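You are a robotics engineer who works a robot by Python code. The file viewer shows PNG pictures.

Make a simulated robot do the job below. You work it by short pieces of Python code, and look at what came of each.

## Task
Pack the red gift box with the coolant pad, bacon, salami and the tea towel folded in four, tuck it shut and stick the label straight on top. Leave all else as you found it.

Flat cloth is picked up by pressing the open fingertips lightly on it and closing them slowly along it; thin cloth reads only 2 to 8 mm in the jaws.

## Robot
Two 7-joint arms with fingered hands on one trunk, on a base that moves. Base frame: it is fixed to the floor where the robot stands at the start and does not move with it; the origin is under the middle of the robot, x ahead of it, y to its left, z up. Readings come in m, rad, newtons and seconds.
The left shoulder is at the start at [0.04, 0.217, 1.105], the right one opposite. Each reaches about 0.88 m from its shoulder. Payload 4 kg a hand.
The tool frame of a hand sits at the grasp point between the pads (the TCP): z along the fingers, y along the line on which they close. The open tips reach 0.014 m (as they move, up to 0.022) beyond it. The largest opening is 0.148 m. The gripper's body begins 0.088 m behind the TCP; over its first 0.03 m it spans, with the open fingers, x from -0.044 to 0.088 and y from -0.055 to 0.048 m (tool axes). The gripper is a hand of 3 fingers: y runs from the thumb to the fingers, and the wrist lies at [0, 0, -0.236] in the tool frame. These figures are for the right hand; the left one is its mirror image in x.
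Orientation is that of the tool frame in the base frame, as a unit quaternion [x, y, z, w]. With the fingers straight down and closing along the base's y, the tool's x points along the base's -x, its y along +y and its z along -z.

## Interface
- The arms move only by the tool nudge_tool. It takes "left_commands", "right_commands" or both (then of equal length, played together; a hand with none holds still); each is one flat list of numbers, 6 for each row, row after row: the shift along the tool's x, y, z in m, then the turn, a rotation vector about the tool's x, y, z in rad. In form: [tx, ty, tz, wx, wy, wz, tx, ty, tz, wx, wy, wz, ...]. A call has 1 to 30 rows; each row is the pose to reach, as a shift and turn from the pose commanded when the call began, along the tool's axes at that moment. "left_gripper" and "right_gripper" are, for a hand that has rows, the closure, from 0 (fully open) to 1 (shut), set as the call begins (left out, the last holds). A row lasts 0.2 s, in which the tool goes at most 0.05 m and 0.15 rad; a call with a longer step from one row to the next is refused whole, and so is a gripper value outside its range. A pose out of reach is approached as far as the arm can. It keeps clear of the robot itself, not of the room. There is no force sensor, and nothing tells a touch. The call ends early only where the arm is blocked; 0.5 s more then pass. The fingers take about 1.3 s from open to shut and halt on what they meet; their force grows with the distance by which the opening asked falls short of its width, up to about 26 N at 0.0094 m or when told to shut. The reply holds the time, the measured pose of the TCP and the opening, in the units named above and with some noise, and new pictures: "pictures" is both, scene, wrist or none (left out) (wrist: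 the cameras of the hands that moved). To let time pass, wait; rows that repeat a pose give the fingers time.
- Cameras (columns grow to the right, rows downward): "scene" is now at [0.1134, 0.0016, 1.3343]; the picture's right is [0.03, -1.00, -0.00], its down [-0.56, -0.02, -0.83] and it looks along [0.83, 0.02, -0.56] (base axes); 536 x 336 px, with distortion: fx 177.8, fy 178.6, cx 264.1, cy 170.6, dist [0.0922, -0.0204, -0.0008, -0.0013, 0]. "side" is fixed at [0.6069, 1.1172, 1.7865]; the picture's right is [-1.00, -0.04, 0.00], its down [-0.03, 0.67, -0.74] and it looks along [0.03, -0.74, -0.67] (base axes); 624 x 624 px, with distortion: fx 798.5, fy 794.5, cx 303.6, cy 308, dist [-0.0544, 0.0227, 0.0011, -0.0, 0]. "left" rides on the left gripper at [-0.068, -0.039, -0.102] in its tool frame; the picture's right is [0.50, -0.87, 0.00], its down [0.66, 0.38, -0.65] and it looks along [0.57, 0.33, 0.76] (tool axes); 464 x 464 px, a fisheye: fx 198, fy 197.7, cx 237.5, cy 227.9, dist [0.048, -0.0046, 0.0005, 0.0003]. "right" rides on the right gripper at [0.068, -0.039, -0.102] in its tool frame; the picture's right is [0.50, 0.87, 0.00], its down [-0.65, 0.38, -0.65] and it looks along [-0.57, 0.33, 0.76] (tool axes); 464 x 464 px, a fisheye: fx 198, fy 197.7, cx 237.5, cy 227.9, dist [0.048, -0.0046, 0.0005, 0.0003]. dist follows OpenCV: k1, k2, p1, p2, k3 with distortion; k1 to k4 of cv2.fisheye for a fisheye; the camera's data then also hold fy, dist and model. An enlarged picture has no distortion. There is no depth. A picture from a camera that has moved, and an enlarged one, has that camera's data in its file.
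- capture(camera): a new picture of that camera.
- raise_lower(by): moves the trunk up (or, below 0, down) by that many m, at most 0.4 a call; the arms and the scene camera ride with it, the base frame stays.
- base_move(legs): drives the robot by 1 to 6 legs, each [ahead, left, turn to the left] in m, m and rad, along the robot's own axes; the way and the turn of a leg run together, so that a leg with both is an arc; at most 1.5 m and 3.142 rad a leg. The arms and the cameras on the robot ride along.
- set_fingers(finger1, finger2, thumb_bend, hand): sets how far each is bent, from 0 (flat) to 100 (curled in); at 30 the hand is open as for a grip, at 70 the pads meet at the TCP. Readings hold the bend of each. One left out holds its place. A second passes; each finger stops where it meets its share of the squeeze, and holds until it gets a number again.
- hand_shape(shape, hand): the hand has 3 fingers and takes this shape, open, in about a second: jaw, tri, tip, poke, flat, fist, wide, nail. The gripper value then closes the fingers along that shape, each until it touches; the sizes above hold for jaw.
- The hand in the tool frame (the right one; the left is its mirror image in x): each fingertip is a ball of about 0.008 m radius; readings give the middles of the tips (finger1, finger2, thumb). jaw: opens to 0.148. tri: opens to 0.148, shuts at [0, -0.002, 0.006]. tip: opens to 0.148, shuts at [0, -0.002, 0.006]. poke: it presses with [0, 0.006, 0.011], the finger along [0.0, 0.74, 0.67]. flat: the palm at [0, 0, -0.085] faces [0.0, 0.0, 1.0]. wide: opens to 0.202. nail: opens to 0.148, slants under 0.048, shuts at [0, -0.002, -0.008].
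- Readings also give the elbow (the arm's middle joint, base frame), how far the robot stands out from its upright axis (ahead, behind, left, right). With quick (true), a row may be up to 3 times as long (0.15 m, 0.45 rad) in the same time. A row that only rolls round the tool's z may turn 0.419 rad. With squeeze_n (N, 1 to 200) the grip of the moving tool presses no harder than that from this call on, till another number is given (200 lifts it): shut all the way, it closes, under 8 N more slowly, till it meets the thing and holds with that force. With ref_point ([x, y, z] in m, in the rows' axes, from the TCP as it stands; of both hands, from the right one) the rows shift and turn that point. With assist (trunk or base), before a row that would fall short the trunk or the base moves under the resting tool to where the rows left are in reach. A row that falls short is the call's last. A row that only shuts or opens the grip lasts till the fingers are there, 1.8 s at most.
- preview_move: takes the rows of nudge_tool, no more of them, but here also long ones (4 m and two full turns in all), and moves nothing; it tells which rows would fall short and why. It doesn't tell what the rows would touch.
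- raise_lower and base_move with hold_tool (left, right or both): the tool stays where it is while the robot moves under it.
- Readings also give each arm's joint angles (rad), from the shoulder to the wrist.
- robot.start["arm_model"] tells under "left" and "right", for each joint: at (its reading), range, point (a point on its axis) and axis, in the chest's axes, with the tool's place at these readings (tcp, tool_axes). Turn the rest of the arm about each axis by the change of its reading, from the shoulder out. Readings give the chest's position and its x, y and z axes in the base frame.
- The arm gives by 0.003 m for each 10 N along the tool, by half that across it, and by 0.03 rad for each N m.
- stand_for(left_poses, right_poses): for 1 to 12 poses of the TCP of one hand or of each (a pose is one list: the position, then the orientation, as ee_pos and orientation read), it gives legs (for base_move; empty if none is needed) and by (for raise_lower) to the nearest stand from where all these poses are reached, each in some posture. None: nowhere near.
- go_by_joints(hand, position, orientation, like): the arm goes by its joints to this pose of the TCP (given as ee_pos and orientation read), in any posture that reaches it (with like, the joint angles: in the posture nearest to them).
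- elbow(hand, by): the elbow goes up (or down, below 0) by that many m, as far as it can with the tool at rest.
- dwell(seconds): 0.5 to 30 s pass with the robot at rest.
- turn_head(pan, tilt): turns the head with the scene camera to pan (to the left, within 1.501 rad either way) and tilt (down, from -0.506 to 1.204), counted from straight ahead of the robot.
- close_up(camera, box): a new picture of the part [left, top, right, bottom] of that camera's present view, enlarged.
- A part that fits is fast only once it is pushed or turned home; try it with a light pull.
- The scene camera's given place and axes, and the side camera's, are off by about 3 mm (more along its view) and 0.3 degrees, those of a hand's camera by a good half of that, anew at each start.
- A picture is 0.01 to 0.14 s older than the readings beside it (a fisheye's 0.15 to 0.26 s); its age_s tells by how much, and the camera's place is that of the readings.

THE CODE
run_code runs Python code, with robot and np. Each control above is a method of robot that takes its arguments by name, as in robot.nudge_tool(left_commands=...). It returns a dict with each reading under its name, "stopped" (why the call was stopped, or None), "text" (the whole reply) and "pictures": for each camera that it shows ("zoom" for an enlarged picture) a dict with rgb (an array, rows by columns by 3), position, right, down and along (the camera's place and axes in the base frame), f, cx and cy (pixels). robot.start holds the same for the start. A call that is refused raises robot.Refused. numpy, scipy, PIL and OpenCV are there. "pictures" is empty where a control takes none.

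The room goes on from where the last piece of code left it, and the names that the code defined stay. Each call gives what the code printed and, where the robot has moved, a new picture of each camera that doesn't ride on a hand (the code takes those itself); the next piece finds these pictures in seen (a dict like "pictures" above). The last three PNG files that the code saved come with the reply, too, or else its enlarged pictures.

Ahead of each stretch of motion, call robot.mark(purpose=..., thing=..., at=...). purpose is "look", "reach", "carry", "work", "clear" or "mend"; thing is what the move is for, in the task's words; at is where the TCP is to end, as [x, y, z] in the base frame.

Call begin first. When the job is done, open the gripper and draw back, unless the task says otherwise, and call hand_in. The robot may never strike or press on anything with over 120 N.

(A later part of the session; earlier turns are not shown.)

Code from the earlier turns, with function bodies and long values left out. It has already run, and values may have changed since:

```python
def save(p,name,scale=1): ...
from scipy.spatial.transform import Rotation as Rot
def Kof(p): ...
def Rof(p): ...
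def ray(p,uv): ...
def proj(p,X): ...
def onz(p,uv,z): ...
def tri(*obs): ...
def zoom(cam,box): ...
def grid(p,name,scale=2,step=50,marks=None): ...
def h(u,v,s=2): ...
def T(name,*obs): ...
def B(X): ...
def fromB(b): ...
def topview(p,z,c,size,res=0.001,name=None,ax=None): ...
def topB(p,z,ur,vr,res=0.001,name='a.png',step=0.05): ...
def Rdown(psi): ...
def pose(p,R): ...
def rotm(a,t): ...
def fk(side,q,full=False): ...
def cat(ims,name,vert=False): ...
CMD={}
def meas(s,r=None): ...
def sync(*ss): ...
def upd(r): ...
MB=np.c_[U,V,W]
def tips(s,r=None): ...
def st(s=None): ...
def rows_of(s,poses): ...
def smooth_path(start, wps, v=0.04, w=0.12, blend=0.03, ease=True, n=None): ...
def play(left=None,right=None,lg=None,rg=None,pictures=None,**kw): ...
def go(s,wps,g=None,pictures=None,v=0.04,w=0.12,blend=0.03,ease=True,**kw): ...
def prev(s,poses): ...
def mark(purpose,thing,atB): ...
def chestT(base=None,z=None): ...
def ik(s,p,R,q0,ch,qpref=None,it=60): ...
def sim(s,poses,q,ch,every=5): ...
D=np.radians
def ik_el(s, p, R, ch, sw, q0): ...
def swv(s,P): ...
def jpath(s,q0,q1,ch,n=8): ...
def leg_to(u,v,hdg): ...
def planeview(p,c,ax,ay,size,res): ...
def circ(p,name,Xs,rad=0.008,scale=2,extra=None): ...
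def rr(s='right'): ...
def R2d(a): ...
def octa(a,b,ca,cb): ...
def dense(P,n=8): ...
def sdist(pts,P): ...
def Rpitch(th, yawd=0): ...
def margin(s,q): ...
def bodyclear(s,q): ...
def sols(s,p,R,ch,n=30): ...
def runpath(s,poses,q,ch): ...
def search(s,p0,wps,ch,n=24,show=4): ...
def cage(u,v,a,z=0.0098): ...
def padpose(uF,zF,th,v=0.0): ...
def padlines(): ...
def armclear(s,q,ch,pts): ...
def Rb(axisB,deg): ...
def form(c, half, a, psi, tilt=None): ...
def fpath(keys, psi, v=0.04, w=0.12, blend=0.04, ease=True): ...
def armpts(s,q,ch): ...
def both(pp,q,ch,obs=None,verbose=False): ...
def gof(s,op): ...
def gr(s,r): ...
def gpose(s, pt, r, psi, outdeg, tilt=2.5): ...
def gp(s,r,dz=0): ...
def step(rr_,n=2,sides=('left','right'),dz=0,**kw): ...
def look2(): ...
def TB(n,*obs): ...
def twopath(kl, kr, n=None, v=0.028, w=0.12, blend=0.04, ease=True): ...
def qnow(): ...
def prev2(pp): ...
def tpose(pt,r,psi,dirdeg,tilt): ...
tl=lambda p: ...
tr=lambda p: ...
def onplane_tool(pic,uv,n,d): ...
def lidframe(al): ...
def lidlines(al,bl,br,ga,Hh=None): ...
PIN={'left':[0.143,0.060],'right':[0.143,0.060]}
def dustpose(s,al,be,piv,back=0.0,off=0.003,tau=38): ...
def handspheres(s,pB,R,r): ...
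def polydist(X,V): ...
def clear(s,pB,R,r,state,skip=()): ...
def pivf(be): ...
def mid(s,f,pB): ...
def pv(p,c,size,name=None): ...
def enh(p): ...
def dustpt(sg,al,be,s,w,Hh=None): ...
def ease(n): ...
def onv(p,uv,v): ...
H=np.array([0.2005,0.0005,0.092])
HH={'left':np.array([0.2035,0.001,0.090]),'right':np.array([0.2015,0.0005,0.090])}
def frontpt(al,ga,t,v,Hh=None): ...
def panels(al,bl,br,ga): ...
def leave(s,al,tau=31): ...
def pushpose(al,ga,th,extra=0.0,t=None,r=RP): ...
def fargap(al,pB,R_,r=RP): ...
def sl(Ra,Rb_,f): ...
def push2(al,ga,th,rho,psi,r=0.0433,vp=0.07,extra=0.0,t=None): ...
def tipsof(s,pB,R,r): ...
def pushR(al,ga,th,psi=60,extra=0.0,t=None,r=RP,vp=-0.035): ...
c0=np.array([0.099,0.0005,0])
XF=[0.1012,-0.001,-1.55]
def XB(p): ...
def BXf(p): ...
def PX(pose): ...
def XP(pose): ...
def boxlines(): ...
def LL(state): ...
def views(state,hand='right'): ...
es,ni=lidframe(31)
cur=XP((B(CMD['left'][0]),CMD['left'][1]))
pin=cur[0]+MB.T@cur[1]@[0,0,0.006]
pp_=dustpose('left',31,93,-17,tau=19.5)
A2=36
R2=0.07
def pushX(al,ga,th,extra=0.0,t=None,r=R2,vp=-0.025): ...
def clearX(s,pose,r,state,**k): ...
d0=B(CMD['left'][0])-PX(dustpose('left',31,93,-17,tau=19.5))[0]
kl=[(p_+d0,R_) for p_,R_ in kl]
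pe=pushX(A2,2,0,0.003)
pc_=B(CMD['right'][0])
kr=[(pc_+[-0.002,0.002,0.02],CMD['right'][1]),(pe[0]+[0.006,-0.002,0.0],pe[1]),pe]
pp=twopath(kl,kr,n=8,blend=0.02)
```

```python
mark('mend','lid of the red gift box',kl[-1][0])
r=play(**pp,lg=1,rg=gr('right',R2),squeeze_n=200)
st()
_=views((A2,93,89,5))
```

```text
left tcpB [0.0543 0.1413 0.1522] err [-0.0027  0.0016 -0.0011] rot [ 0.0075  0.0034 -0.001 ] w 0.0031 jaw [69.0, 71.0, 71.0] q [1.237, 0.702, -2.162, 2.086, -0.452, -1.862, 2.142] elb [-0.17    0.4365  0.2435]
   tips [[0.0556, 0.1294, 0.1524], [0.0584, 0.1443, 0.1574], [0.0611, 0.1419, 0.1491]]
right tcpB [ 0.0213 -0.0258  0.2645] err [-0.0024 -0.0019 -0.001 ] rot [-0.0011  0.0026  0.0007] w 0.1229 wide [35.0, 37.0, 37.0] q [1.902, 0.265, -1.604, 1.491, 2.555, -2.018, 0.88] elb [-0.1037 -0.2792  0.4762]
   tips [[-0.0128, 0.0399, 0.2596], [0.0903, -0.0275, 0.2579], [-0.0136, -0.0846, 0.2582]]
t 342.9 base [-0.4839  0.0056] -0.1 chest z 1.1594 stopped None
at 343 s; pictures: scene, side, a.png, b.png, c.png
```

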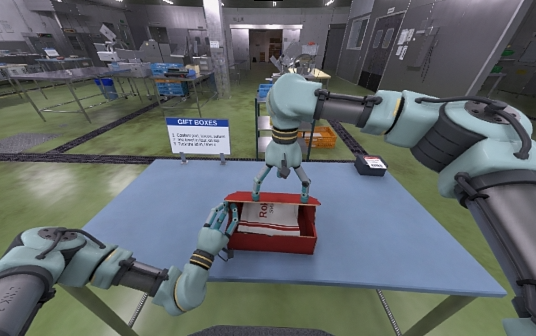

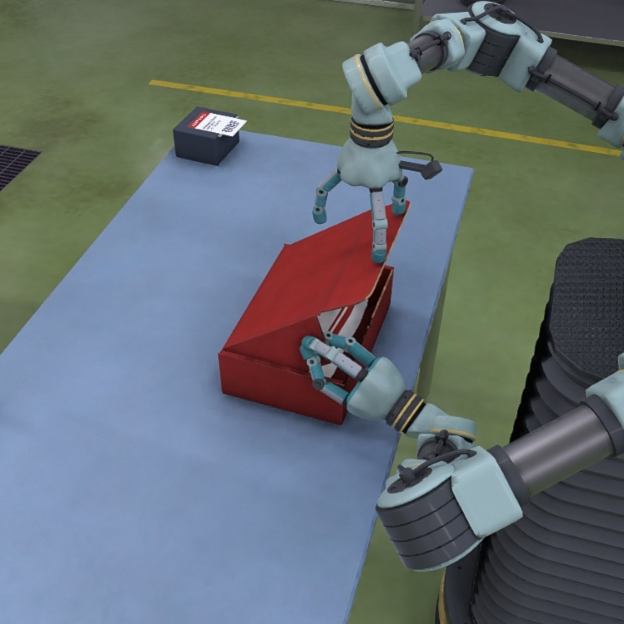

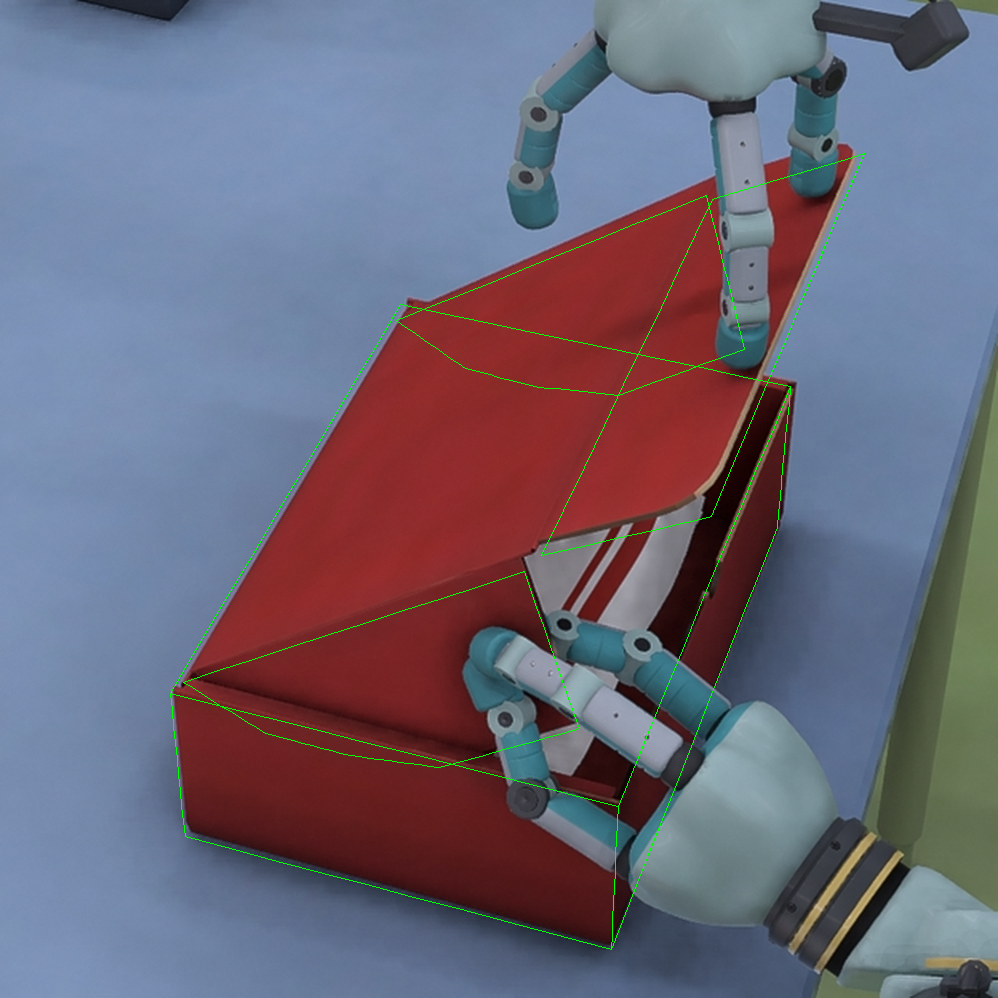

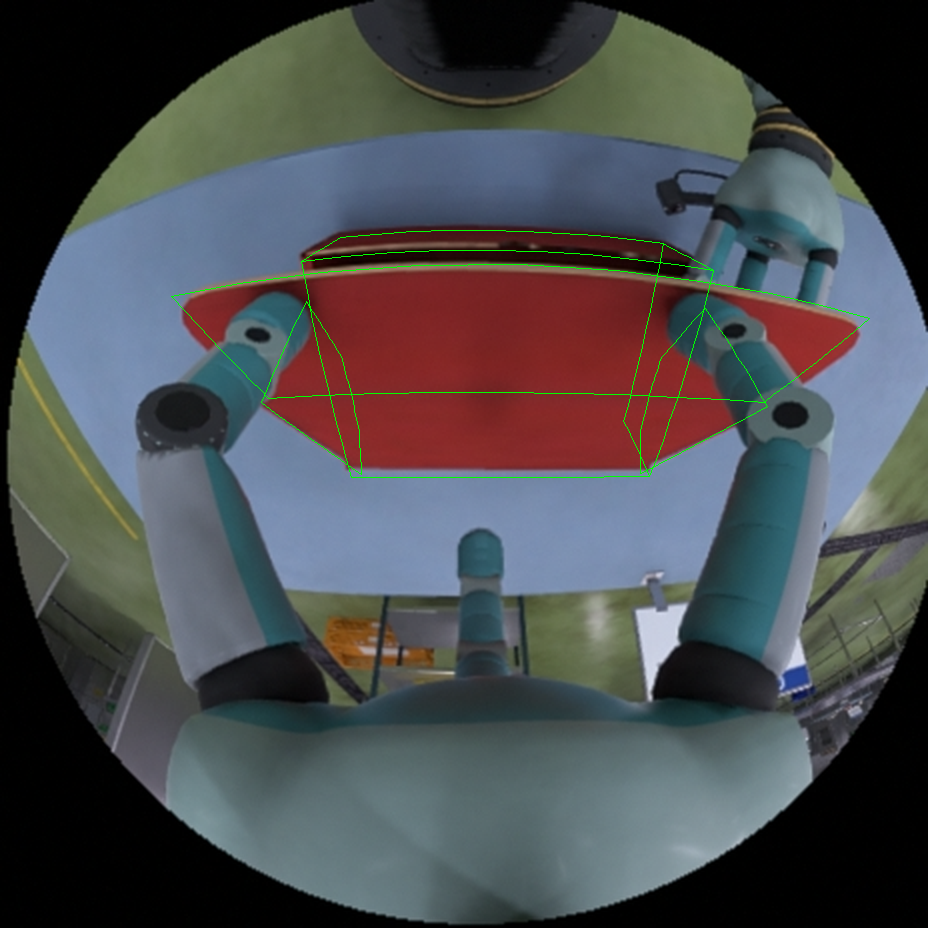

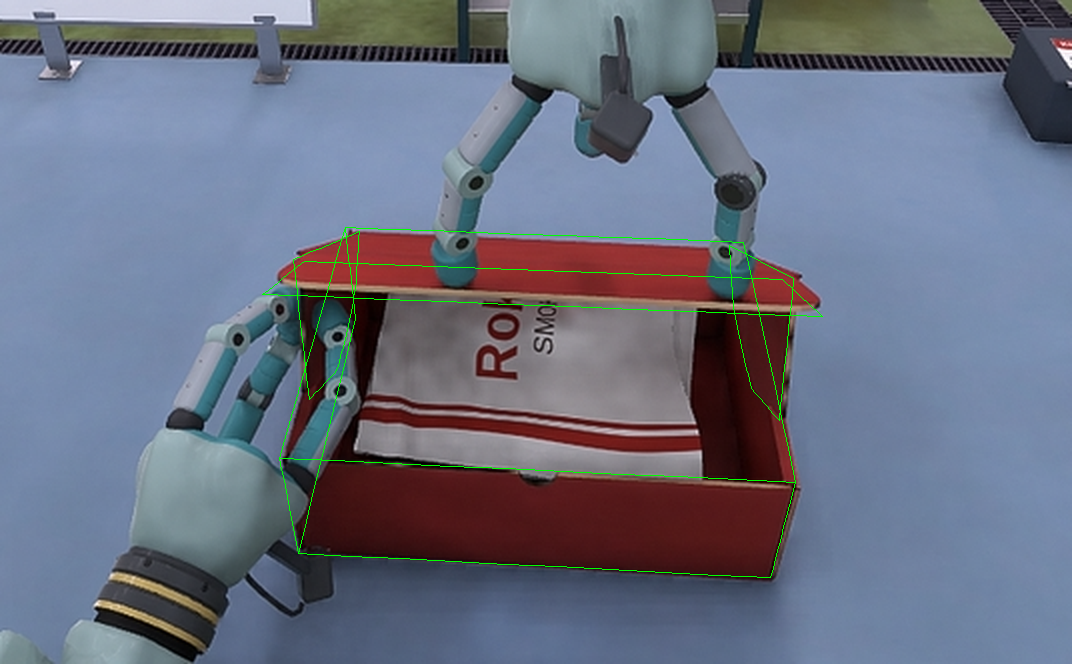

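```python
XF=[0.1000,-0.0028,-1.75]
def pushX(al,ga,th,extra=0.0,t=None,r=R2,vp=-0.022):
    t=0.0675-0.0095*D(ga) if t is None else t
    return PX(pushR(al,ga,th,60,extra,t,r,vp))
gs=0+46*ease(7)
pl=[(fromB(pushX(A2,g,0)[0]),pushX(A2,g,0)[1]) for g in gs]
print(B(CMD['right'][0]),[B(x[0]).round(3) for x in pl])
mark('work','front flap of the lid',B(pl[-1][0]))
r=play(right=pl)
st()
_=views((A2,93,89,46))
```

```text
[ 0.0237 -0.0239  0.2655] [array([ 0.022, -0.022,  0.261]), array([ 0.018, -0.022,  0.254]), array([ 0.015, -0.022,  0.244]), array([ 0.012, -0.022,  0.235]), array([ 0.012, -0.022,  0.225]), array([ 0.012, -0.022,  0.218]), array([ 0.013, -0.022,  0.215])]
left tcpB [0.0553 0.1398 0.1524] err [-0.0017  0.0001 -0.0009] rot [ 0.0032  0.0009 -0.0011] w 0.0031 jaw [69.0, 72.0, 71.0] q [1.237, 0.7, -2.162, 2.084, -0.454, -1.861, 2.142] elb [-0.17    0.4365  0.2435]
   tips [[0.0573, 0.1285, 0.152], [0.0591, 0.1428, 0.1575], [0.0622, 0.1404, 0.1493]]
right tcpB [ 0.0085 -0.0221  0.2153] err [-0.0041  0.0001  0.0002] rot [0.0008 0.0018 0.0016] w 0.1244 wide [36.0, 37.0, 36.0] q [1.808, 0.281, -1.6, 1.597, 2.435, -1.951, 0.934] elb [-0.0968 -0.2848  0.4397]
   tips [[-0.0252, 0.0406, 0.2089], [0.0789, -0.024, 0.2091], [-0.0292, -0.081, 0.2096]]
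t 344.8 base [-0.4839  0.0056] -0.1 chest z 1.1592 stopped None
at 345 s; pictures: scene, side, a.png, b.png, c.png
```

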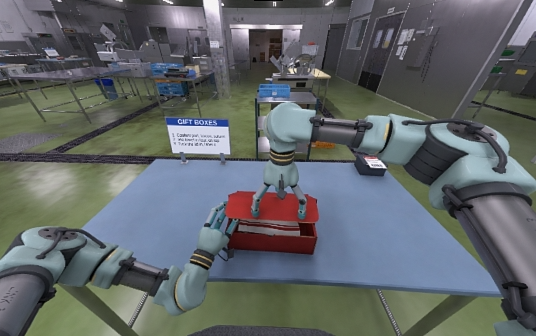

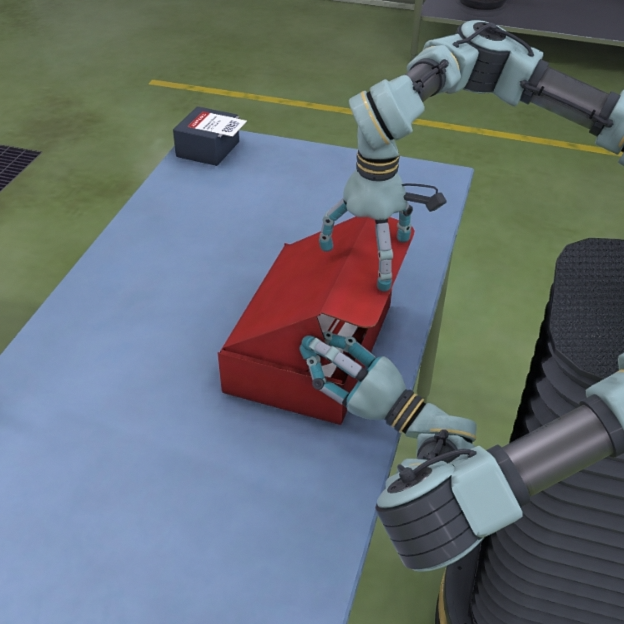

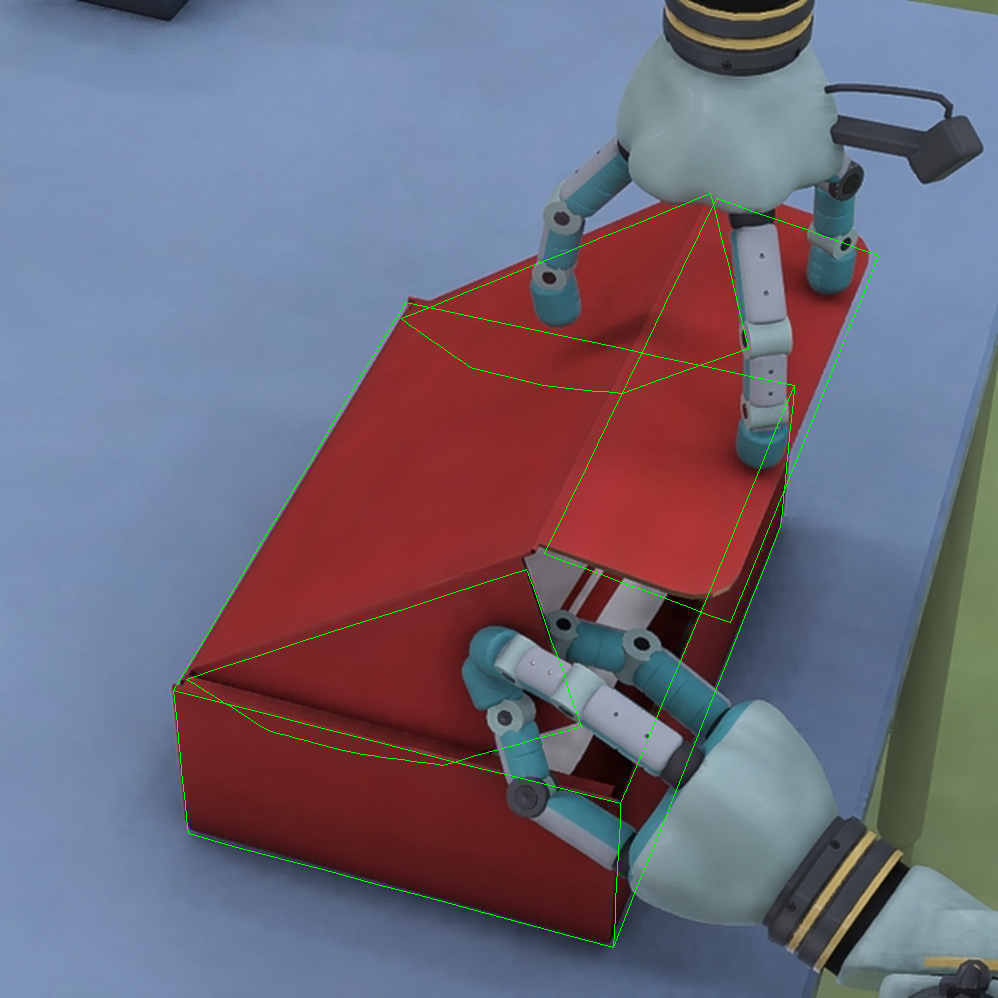

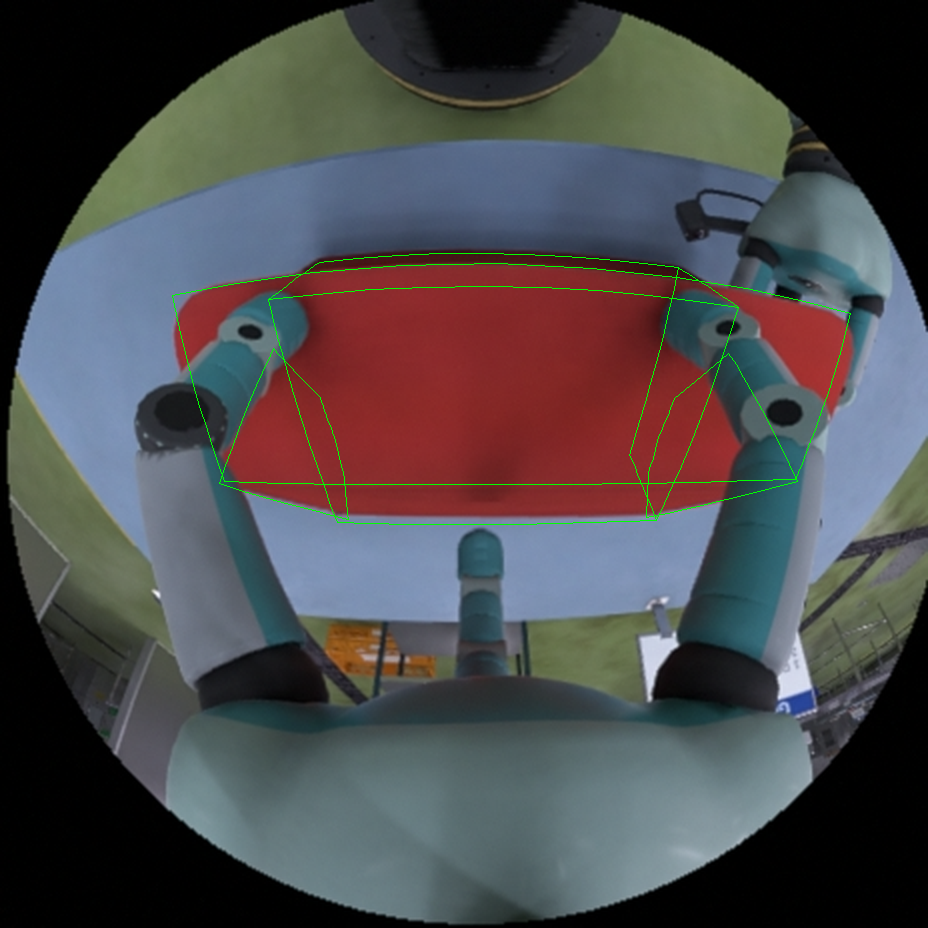

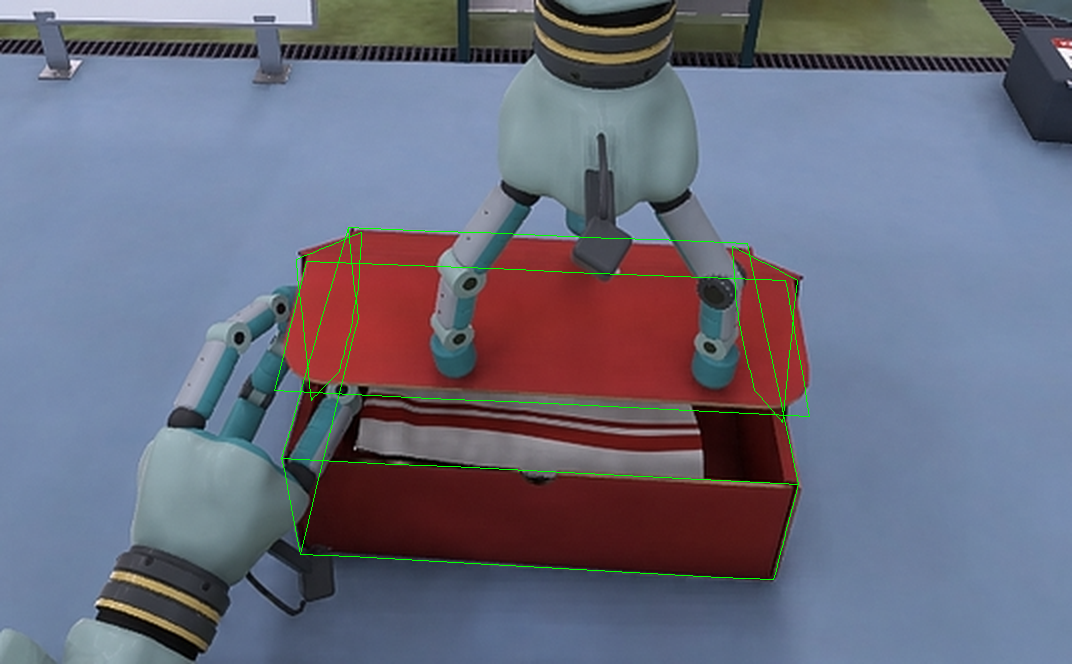

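```python
pL,RL=B(CMD['left'][0]),CMD['left'][1]
def lvl(o,dyaw,dpitch=0): return (pL+np.array(o),Rb([0,0,1],dyaw)@Rb([0,1,0],dpitch)@RL)
wl=[lvl([-0.018,0.004,-0.006],-2),lvl([-0.036,0.008,-0.011],-6),lvl([-0.048,0.04,-0.01],-10,3),lvl([-0.052,0.085,0.005],-10,10)]
pl=smooth_path(CMD['left'],wl,v=0.02,blend=0.012)
for ga in (76,82):
    print(ga,clearX('left',(pL,RL),0.026,(36.5,93,89,ga)))
    for x in pl: print('   ',B(x[0]).round(3),clearX('left',(B(x[0]),x[1]),0.026,(36.5,90,89,ga)))
both({'left':pl,'right':[CMD['right']]*len(pl)},qnow(),chestT()); prev('left',pl)
for ga,th in ((55,1),(65,3),(78,4),(95,4),(112,3)):
    P_=pushX(A2,ga,th); print(ga,P_[0].round(3),clearX('right',P_,R2,(36.5,93,89,ga)))
```

```text
76 {'dustL': (0.005, 'tip'), 'front': (0.014, 'link'), 'lid': (0.013, 'tip'), 'wallL': (0.014, 'link')}
    [0.052 0.141 0.152] {'dustL': (0.004, 'tip'), 'front': (0.014, 'link'), 'wallL': (0.014, 'link')}
    [0.04  0.143 0.148] {'dustL': (0.006, 'tip'), 'front': (0.014, 'link'), 'wallL': (0.014, 'link')}
    [0.025 0.148 0.144] {'dustL': (0.007, 'tip'), 'front': (0.013, 'link'), 'wallL': (0.014, 'link')}
    [0.016 0.16  0.143] {'dustL': (0.008, 'tip'), 'front': (0.011, 'link')}
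    [0.011 0.176 0.143] {'front': (0.012, 'link')}
    [0.008 0.192 0.147] {}
    [0.007 0.207 0.153] {}
    [0.005 0.219 0.156] {}
    [0.005 0.225 0.158] {}
82 {'dustL': (0.005, 'tip'), 'front': (0.006, 'link'), 'lid': (0.013, 'tip'), 'wallL': (0.014, 'link')}
    [0.052 0.141 0.152] {'dustL': (0.004, 'tip'), 'front': (0.006, 'link'), 'wallL': (0.014, 'link')}
    [0.04  0.143 0.148] {'dustL': (0.006, 'tip'), 'front': (0.006, 'link'), 'wallL': (0.014, 'link')}
    [0.025 0.148 0.144] {'dustL': (0.007, 'tip'), 'front': (0.006, 'link'), 'wallL': (0.014, 'link')}
    [0.016 0.16  0.143] {'dustL': (0.008, 'tip'), 'front': (0.004, 'link')}
    [0.011 0.176 0.143] {'front': (0.007, 'link')}
    [0.008 0.192 0.147] {}
    [0.007 0.207 0.153] {}
    [0.005 0.219 0.156] {}
    [0.005 0.225 0.158] {}
   left margin 0.04 jump 0.07 err 0.000 body 0.027 obs -1.000 [ 1.24  0.7  -2.17  2.07 -0.47 -1.85  2.15] [ 1.55  1.02 -2.53  2.25 -0.75 -1.5   2.28]
   right margin 0.44 jump 0.03 err 0.000 body 0.207 obs -1.000 [ 1.8   0.28 -1.6   1.57  2.43 -1.96  0.91] [ 1.8   0.28 -1.6   1.57  2.43 -1.96  0.91]
   arm-arm 0.179
every row is in reach
left fingertips at the last pose, as now bent (base frame): [[0.6, 0.368, 0.962], [0.609, 0.38, 0.967], [0.609, 0.378, 0.958]]
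55 [ 0.015 -0.022  0.207] {'front': (-0.003, 'tip'), 'lid': (0.008, 'tip')}
65 [ 0.019 -0.022  0.199] {'front': (-0.003, 'tip'), 'lid': (0.006, 'tip')}
78 [ 0.026 -0.023  0.189] {'front': (-0.002, 'tip'), 'lid': (0.004, 'tip')}
95 [ 0.038 -0.023  0.179] {'front': (-0.002, 'tip'), 'lid': (0.003, 'tip')}
112 [ 0.052 -0.023  0.173] {'front': (-0.001, 'tip'), 'lid': (0.005, 'tip')}
at 345 s; pictures: scene, side
```

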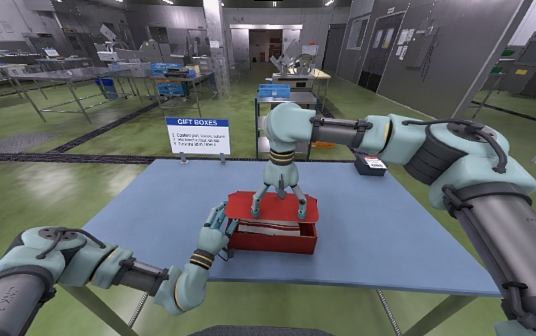

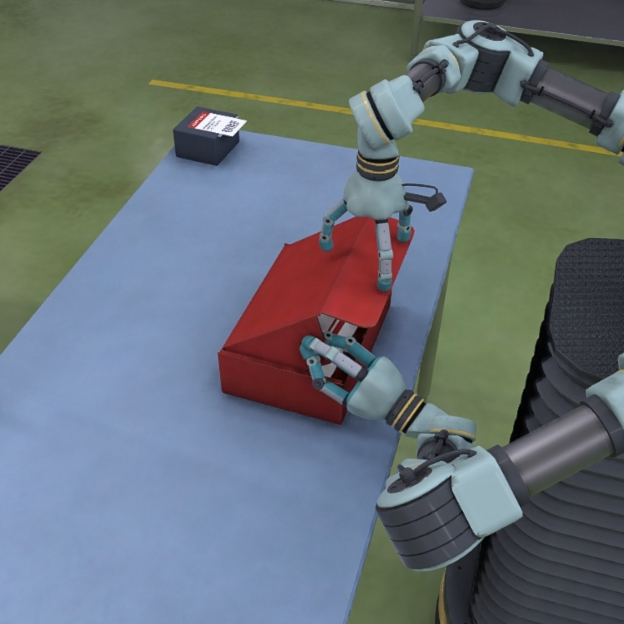

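```python
plL=pl
f=ease(5); pl=[]
for x in f:
    P_=pushX(A2,46+32*x,3*x); pl.append((fromB(P_[0]+[0.002*x,0,0]),P_[1]))
mark('work','front flap of the lid',B(pl[-1][0]))
r=play(right=pl)
st()
_=views((36.5,93,89,78))
```

```text
left tcpB [0.0559 0.1402 0.1554] err [-0.0011  0.0005  0.0021] rot [ 0.0018  0.0032 -0.0003] w 0.0031 jaw [69.0, 71.0, 71.0] q [1.241, 0.7, -2.161, 2.082, -0.454, -1.861, 2.142] elb [-0.1663  0.4394  0.2463]
   tips [[0.0578, 0.1289, 0.155], [0.0589, 0.1424, 0.1614], [0.0627, 0.1407, 0.1523]]
right tcpB [ 0.0256 -0.0219  0.1887] err [-0.0024  0.0007  0.0002] rot [-0.0005  0.0089 -0.0027] w 0.1231 wide [37.0, 37.0, 37.0] q [1.745, 0.284, -1.6, 1.604, 2.309, -1.911, 0.915] elb [-0.0883 -0.2822  0.4171]
   tips [[-0.008, 0.0401, 0.1808], [0.0962, -0.0235, 0.1858], [-0.011, -0.0816, 0.1825]]
t 346.3 base [-0.4839  0.0056] -0.1 chest z 1.1592 stopped None
at 346 s; pictures: scene, side, a.png, b.png, c.png
```

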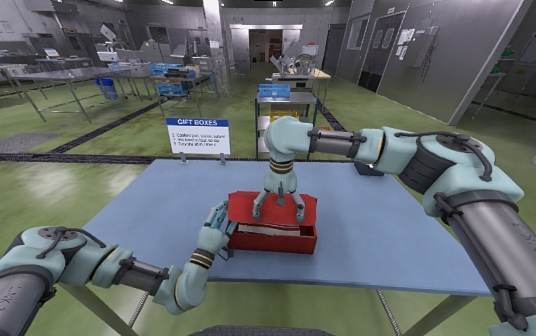

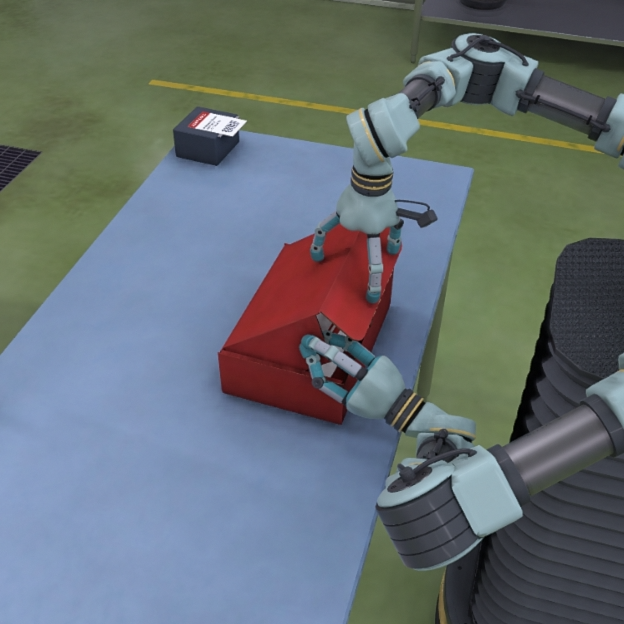

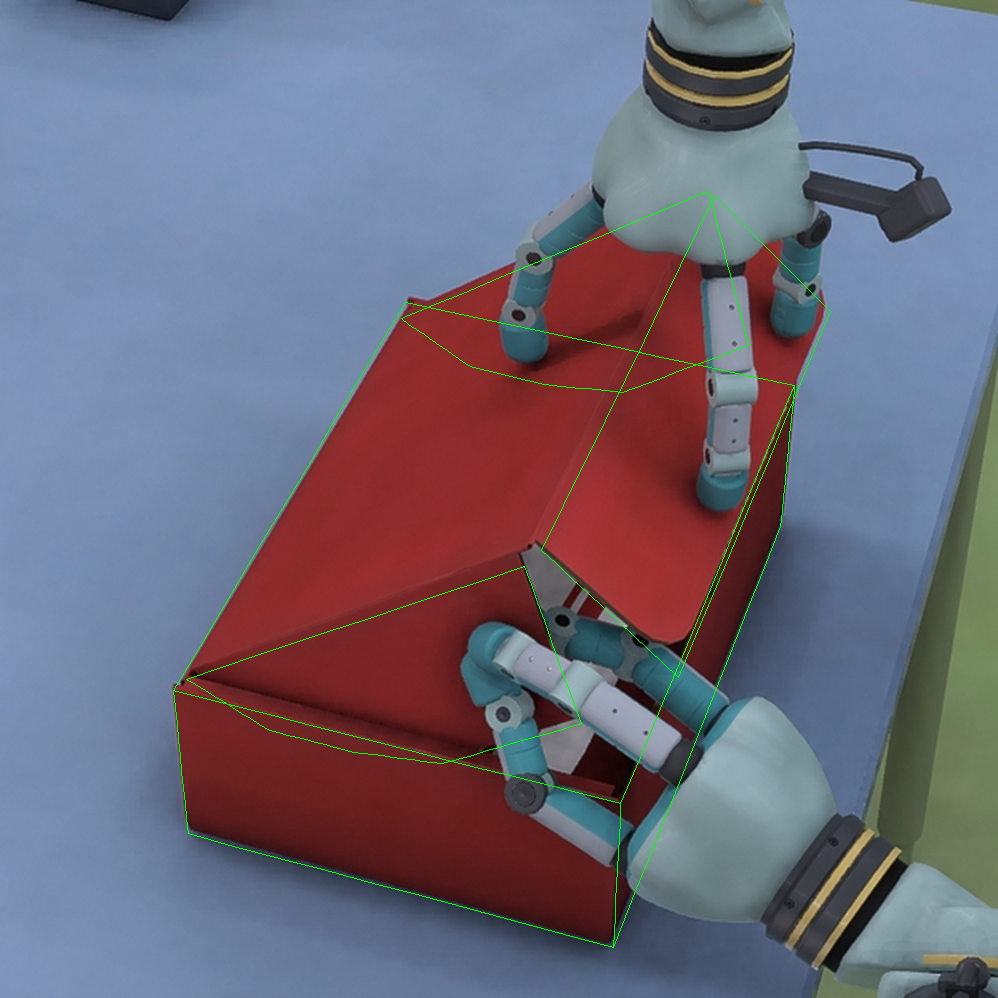

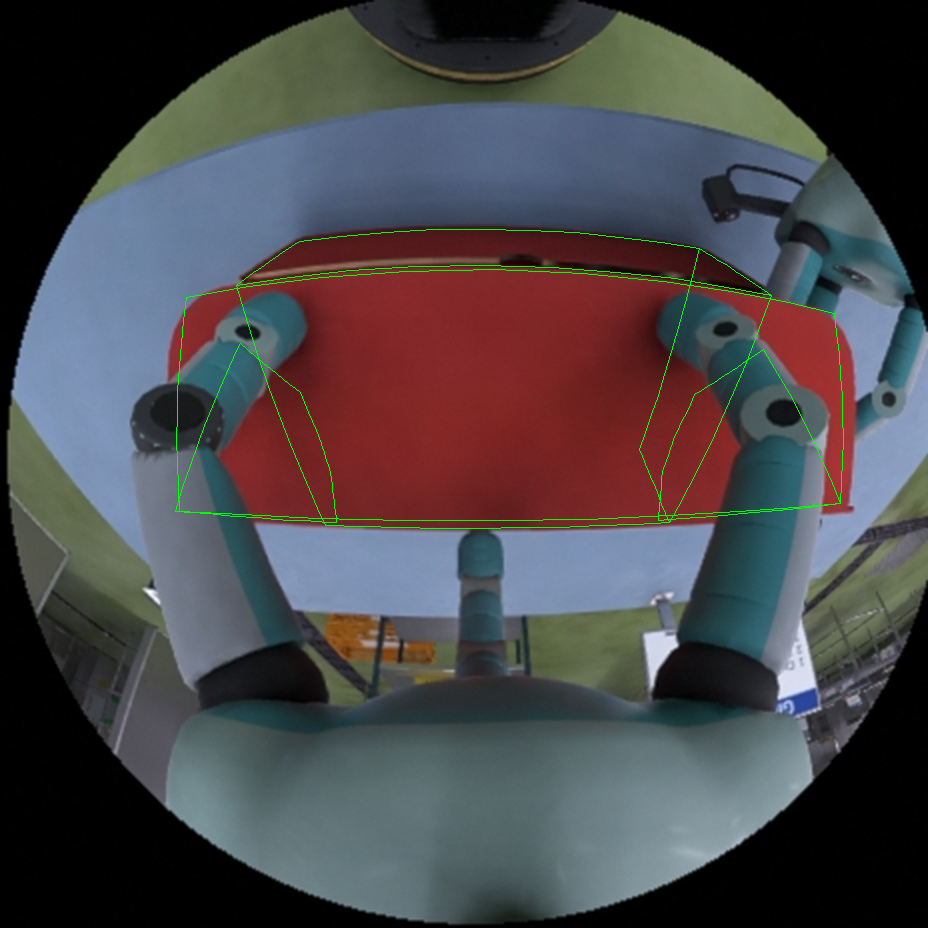

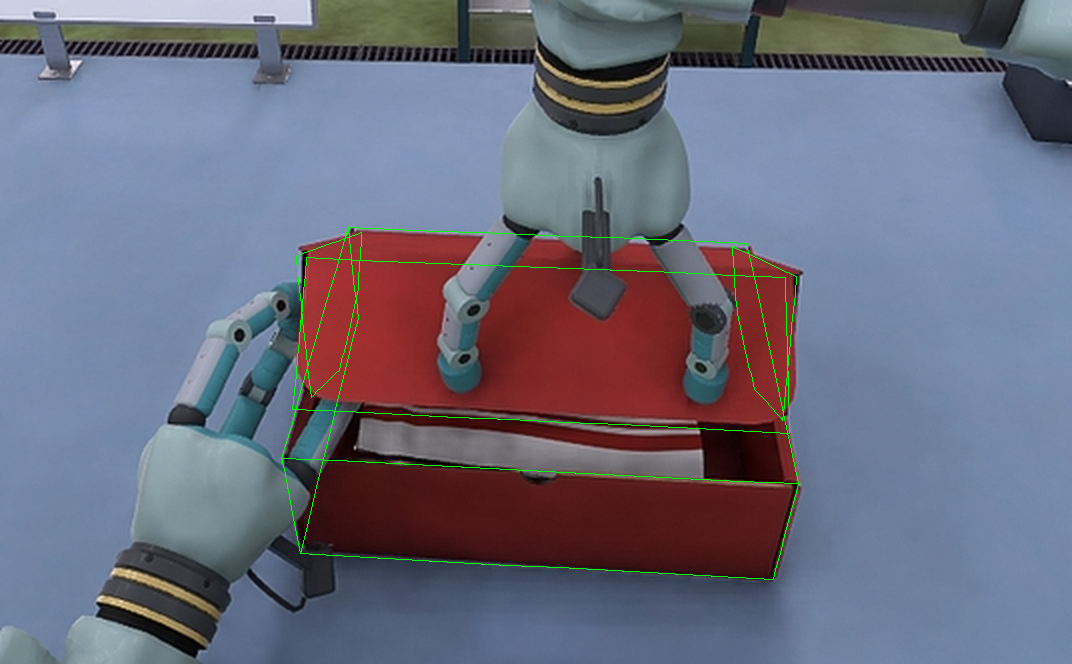

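```python
for endo,dy,dp in (([-0.02,0.12,0.10],10,25),([0.0,0.13,0.10],20,25),([0.0,0.13,0.10],20,10)):
    wl=[lvl([-0.018,0.004,-0.006],-2),lvl([-0.036,0.008,-0.011],-6),lvl([-0.048,0.04,-0.01],-8,3),lvl([-0.048,0.085,0.01],-2,8),lvl(endo,dy,dp)]
    pl=smooth_path(CMD['left'],wl,v=0.025,blend=0.012)
    print(endo,len(pl),(MB.T@pl[-1][1])[:,2].round(2))
    for x in pl:
        c=clearX('left',(B(x[0]),x[1]),0.026,(37,90,89,78))
        if c: print('   ',B(x[0]).round(3),c)
    both({'left':pl,'right':[CMD['right']]*len(pl)},qnow(),chestT()); prev('left',pl)
```

```text
[-0.02, 0.12, 0.1] 11 [ 0.98 -0.11 -0.14]
    [0.049 0.141 0.151] {'dustL': (0.004, 'tip'), 'front': (0.013, 'link'), 'wallL': (0.014, 'link')}
    [0.032 0.145 0.145] {'dustL': (0.007, 'tip'), 'front': (0.013, 'link'), 'wallL': (0.013, 'link')}
    [0.017 0.159 0.143] {'dustL': (0.007, 'tip'), 'front': (0.01, 'link')}
    [0.009 0.182 0.145] {'front': (0.014, 'link')}
   left margin 0.00 jump 0.21 err 0.009 body 0.027 obs -1.000 [ 1.24  0.7  -2.18  2.07 -0.48 -1.85  2.16] [ 1.85  1.09 -2.25  2.51  0.22 -1.55  1.91]
   right margin 0.56 jump 0.03 err 0.000 body 0.217 obs -1.000 [ 1.74  0.28 -1.6   1.58  2.3  -1.92  0.9 ] [ 1.74  0.28 -1.6   1.58  2.3  -1.92  0.9 ]
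   arm-arm 0.170
left hand would fall short: row 10, 11 (row 10: joint 4 at its end (1 is at the shoulder); short by 0.015 m and 0.052 rad; the last pose is in reach with the trunk moved by 0.05 m; with assist the robot looks for a place from which the rows are in reach)
left fingertips at the last pose, as now bent (base frame): [[0.644, 0.393, 1.057], [0.649, 0.407, 1.061], [0.648, 0.406, 1.052]]
[0.0, 0.13, 0.1] 12 [ 0.99  0.06 -0.14]
    [0.05  0.141 0.151] {'dustL': (0.004, 'tip'), 'front': (0.013, 'link'), 'wallL': (0.014, 'link')}
    [0.034 0.145 0.146] {'dustL': (0.007, 'tip'), 'front': (0.013, 'link'), 'wallL': (0.014, 'link')}
    [0.018 0.157 0.143] {'dustL': (0.007, 'tip'), 'front': (0.011, 'link')}
    [0.01  0.178 0.144] {'front': (0.013, 'link')}
   left margin 0.03 jump 0.23 err 0.000 body 0.027 obs -1.000 [ 1.24  0.7  -2.18  2.07 -0.48 -1.85  2.16] [ 1.69  1.   -2.04  2.48  0.47 -1.85  1.99]
   right margin 0.56 jump 0.03 err 0.000 body 0.217 obs -1.000 [ 1.74  0.28 -1.6   1.58  2.3  -1.92  0.9 ] [ 1.74  0.28 -1.6   1.58  2.3  -1.92  0.9 ]
   arm-arm 0.170
every row is in reach
left fingertips at the last pose, as now bent (base frame): [[0.668, 0.398, 1.057], [0.67, 0.412, 1.061], [0.669, 0.411, 1.052]]
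[0.0, 0.13, 0.1] 12 [0.99 0.07 0.11]
    [0.05  0.141 0.151] {'dustL': (0.004, 'tip'), 'front': (0.013, 'link'), 'wallL': (0.014, 'link')}
    [0.034 0.145 0.146] {'dustL': (0.007, 'tip'), 'front': (0.013, 'link'), 'wallL': (0.014, 'link')}
    [0.018 0.157 0.143] {'dustL': (0.007, 'tip'), 'front': (0.011, 'link')}
    [0.01  0.178 0.144] {'front': (0.013, 'link')}
   left margin 0.10 jump 0.14 err 0.000 body 0.027 obs -1.000 [ 1.24  0.7  -2.18  2.07 -0.48 -1.85  2.16] [ 1.5   0.98 -2.04  2.41  0.1  -1.97  2.01]
   right margin 0.56 jump 0.03 err 0.000 body 0.217 obs -1.000 [ 1.74  0.28 -1.6   1.58  2.3  -1.92  0.9 ] [ 1.74  0.28 -1.6   1.58  2.3  -1.92  0.9 ]
   arm-arm 0.170
every row is in reach
left fingertips at the last pose, as now bent (base frame): [[0.668, 0.398, 1.057], [0.669, 0.412, 1.063], [0.671, 0.411, 1.053]]
at 346 s; pictures: scene, side
```

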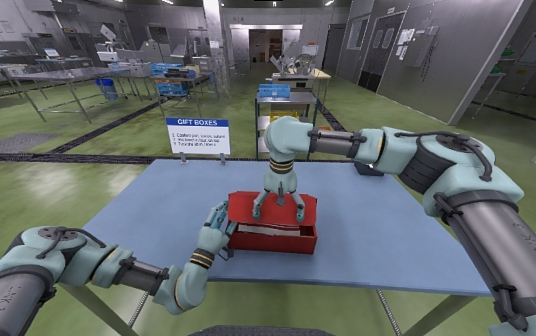

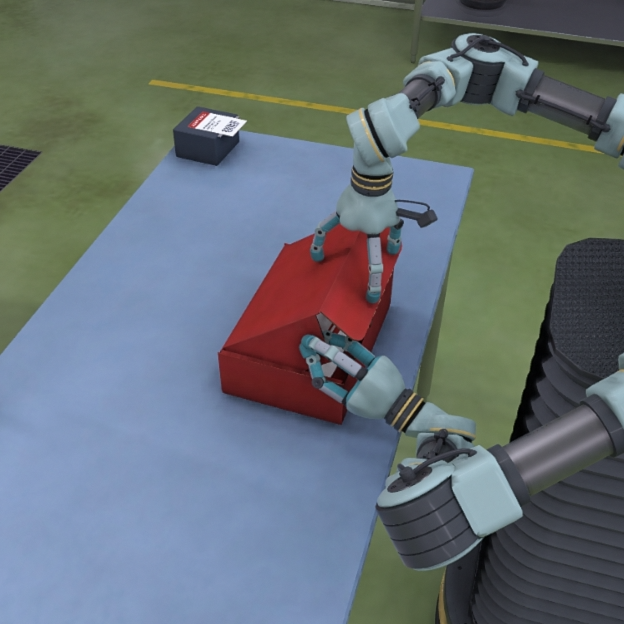

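```python
wl=[lvl([-0.018,0.004,-0.006],-2),lvl([-0.036,0.008,-0.011],-6),lvl([-0.048,0.04,-0.01],-8,3),lvl([-0.046,0.085,0.008],-1,6),lvl([0.01,0.21,0.09],26,12)]
pl=smooth_path(CMD['left'],wl,v=0.028,blend=0.012)
p0=CMD['left']; pl=[(p0[0]*0.8+pl[0][0]*0.2,sl(p0[1],pl[0][1],0.2))]+pl
print(len(pl)); 
for x in pl:
    c=clearX('left',(B(x[0]),x[1]),0.026,(37,90,89,78))
    if c: print('   ',B(x[0]).round(3),c)
both({'left':pl,'right':[CMD['right']]*len(pl)},qnow(),chestT())
t_=robot.preview_move(left_commands=rows_of('left',pl))['text']; print(t_)
if 'every row' in t_:
    mark('clear','lid of the red gift box',B(pl[-1][0]))
    r=play(left=pl,lg=gr('left',0.026))
    st()
    _=views((37,89,89,78))
```

```text
14
    [0.055 0.14  0.153] {'dustL': (0.003, 'tip'), 'front': (0.013, 'link'), 'wallL': (0.014, 'link')}
    [0.049 0.141 0.151] {'dustL': (0.004, 'tip'), 'front': (0.013, 'link'), 'wallL': (0.014, 'link')}
    [0.031 0.145 0.145] {'dustL': (0.007, 'tip'), 'front': (0.013, 'link'), 'wallL': (0.013, 'link')}
    [0.016 0.161 0.143] {'dustL': (0.008, 'tip'), 'front': (0.01, 'link')}
   left margin 0.17 jump 0.11 err 0.000 body 0.027 obs -1.000 [ 1.24  0.69 -2.17  2.06 -0.46 -1.85  2.15] [ 1.58  1.13 -2.13  2.33  0.05 -1.8   2.03]
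   right margin 0.56 jump 0.03 err 0.000 body 0.217 obs -1.000 [ 1.74  0.28 -1.6   1.58  2.3  -1.92  0.9 ] [ 1.74  0.28 -1.6   1.58  2.3  -1.92  0.9 ]
   arm-arm 0.169
every row is in reach
left fingertips at the last pose, as now bent (base frame): [[0.699, 0.473, 1.047], [0.699, 0.487, 1.052], [0.701, 0.487, 1.043]]
left tcpB [0.0664 0.35   0.244 ] err [-0.0006  0.0004  0.0007] rot [0.0017 0.0024 0.0008] w 0.0358 jaw [60.0, 60.0, 60.0] q [1.405, 1.173, -1.902, 2.346, 0.016, -1.742, 1.908] elb [-0.278   0.5482  0.3185]
   tips [[0.0767, 0.3262, 0.2456], [0.0687, 0.3642, 0.2672], [0.0714, 0.364, 0.2218]]
right tcpB [ 0.0246 -0.0224  0.1894] err [-0.0033  0.0001  0.0009] rot [ 0.0025  0.0054 -0.0002] w 0.1232 wide [37.0, 37.0, 37.0] q [1.744, 0.284, -1.6, 1.6, 2.304, -1.911, 0.913] elb [-0.0892 -0.2825  0.4175]
   tips [[-0.0072, 0.0386, 0.1815], [0.0952, -0.0242, 0.1866], [-0.0119, -0.0814, 0.1825]]
t 350.4 base [-0.4839  0.0056] -0.1 chest z 1.1606 stopped None
at 350 s; pictures: scene, side, a.png, b.png, c.png
```

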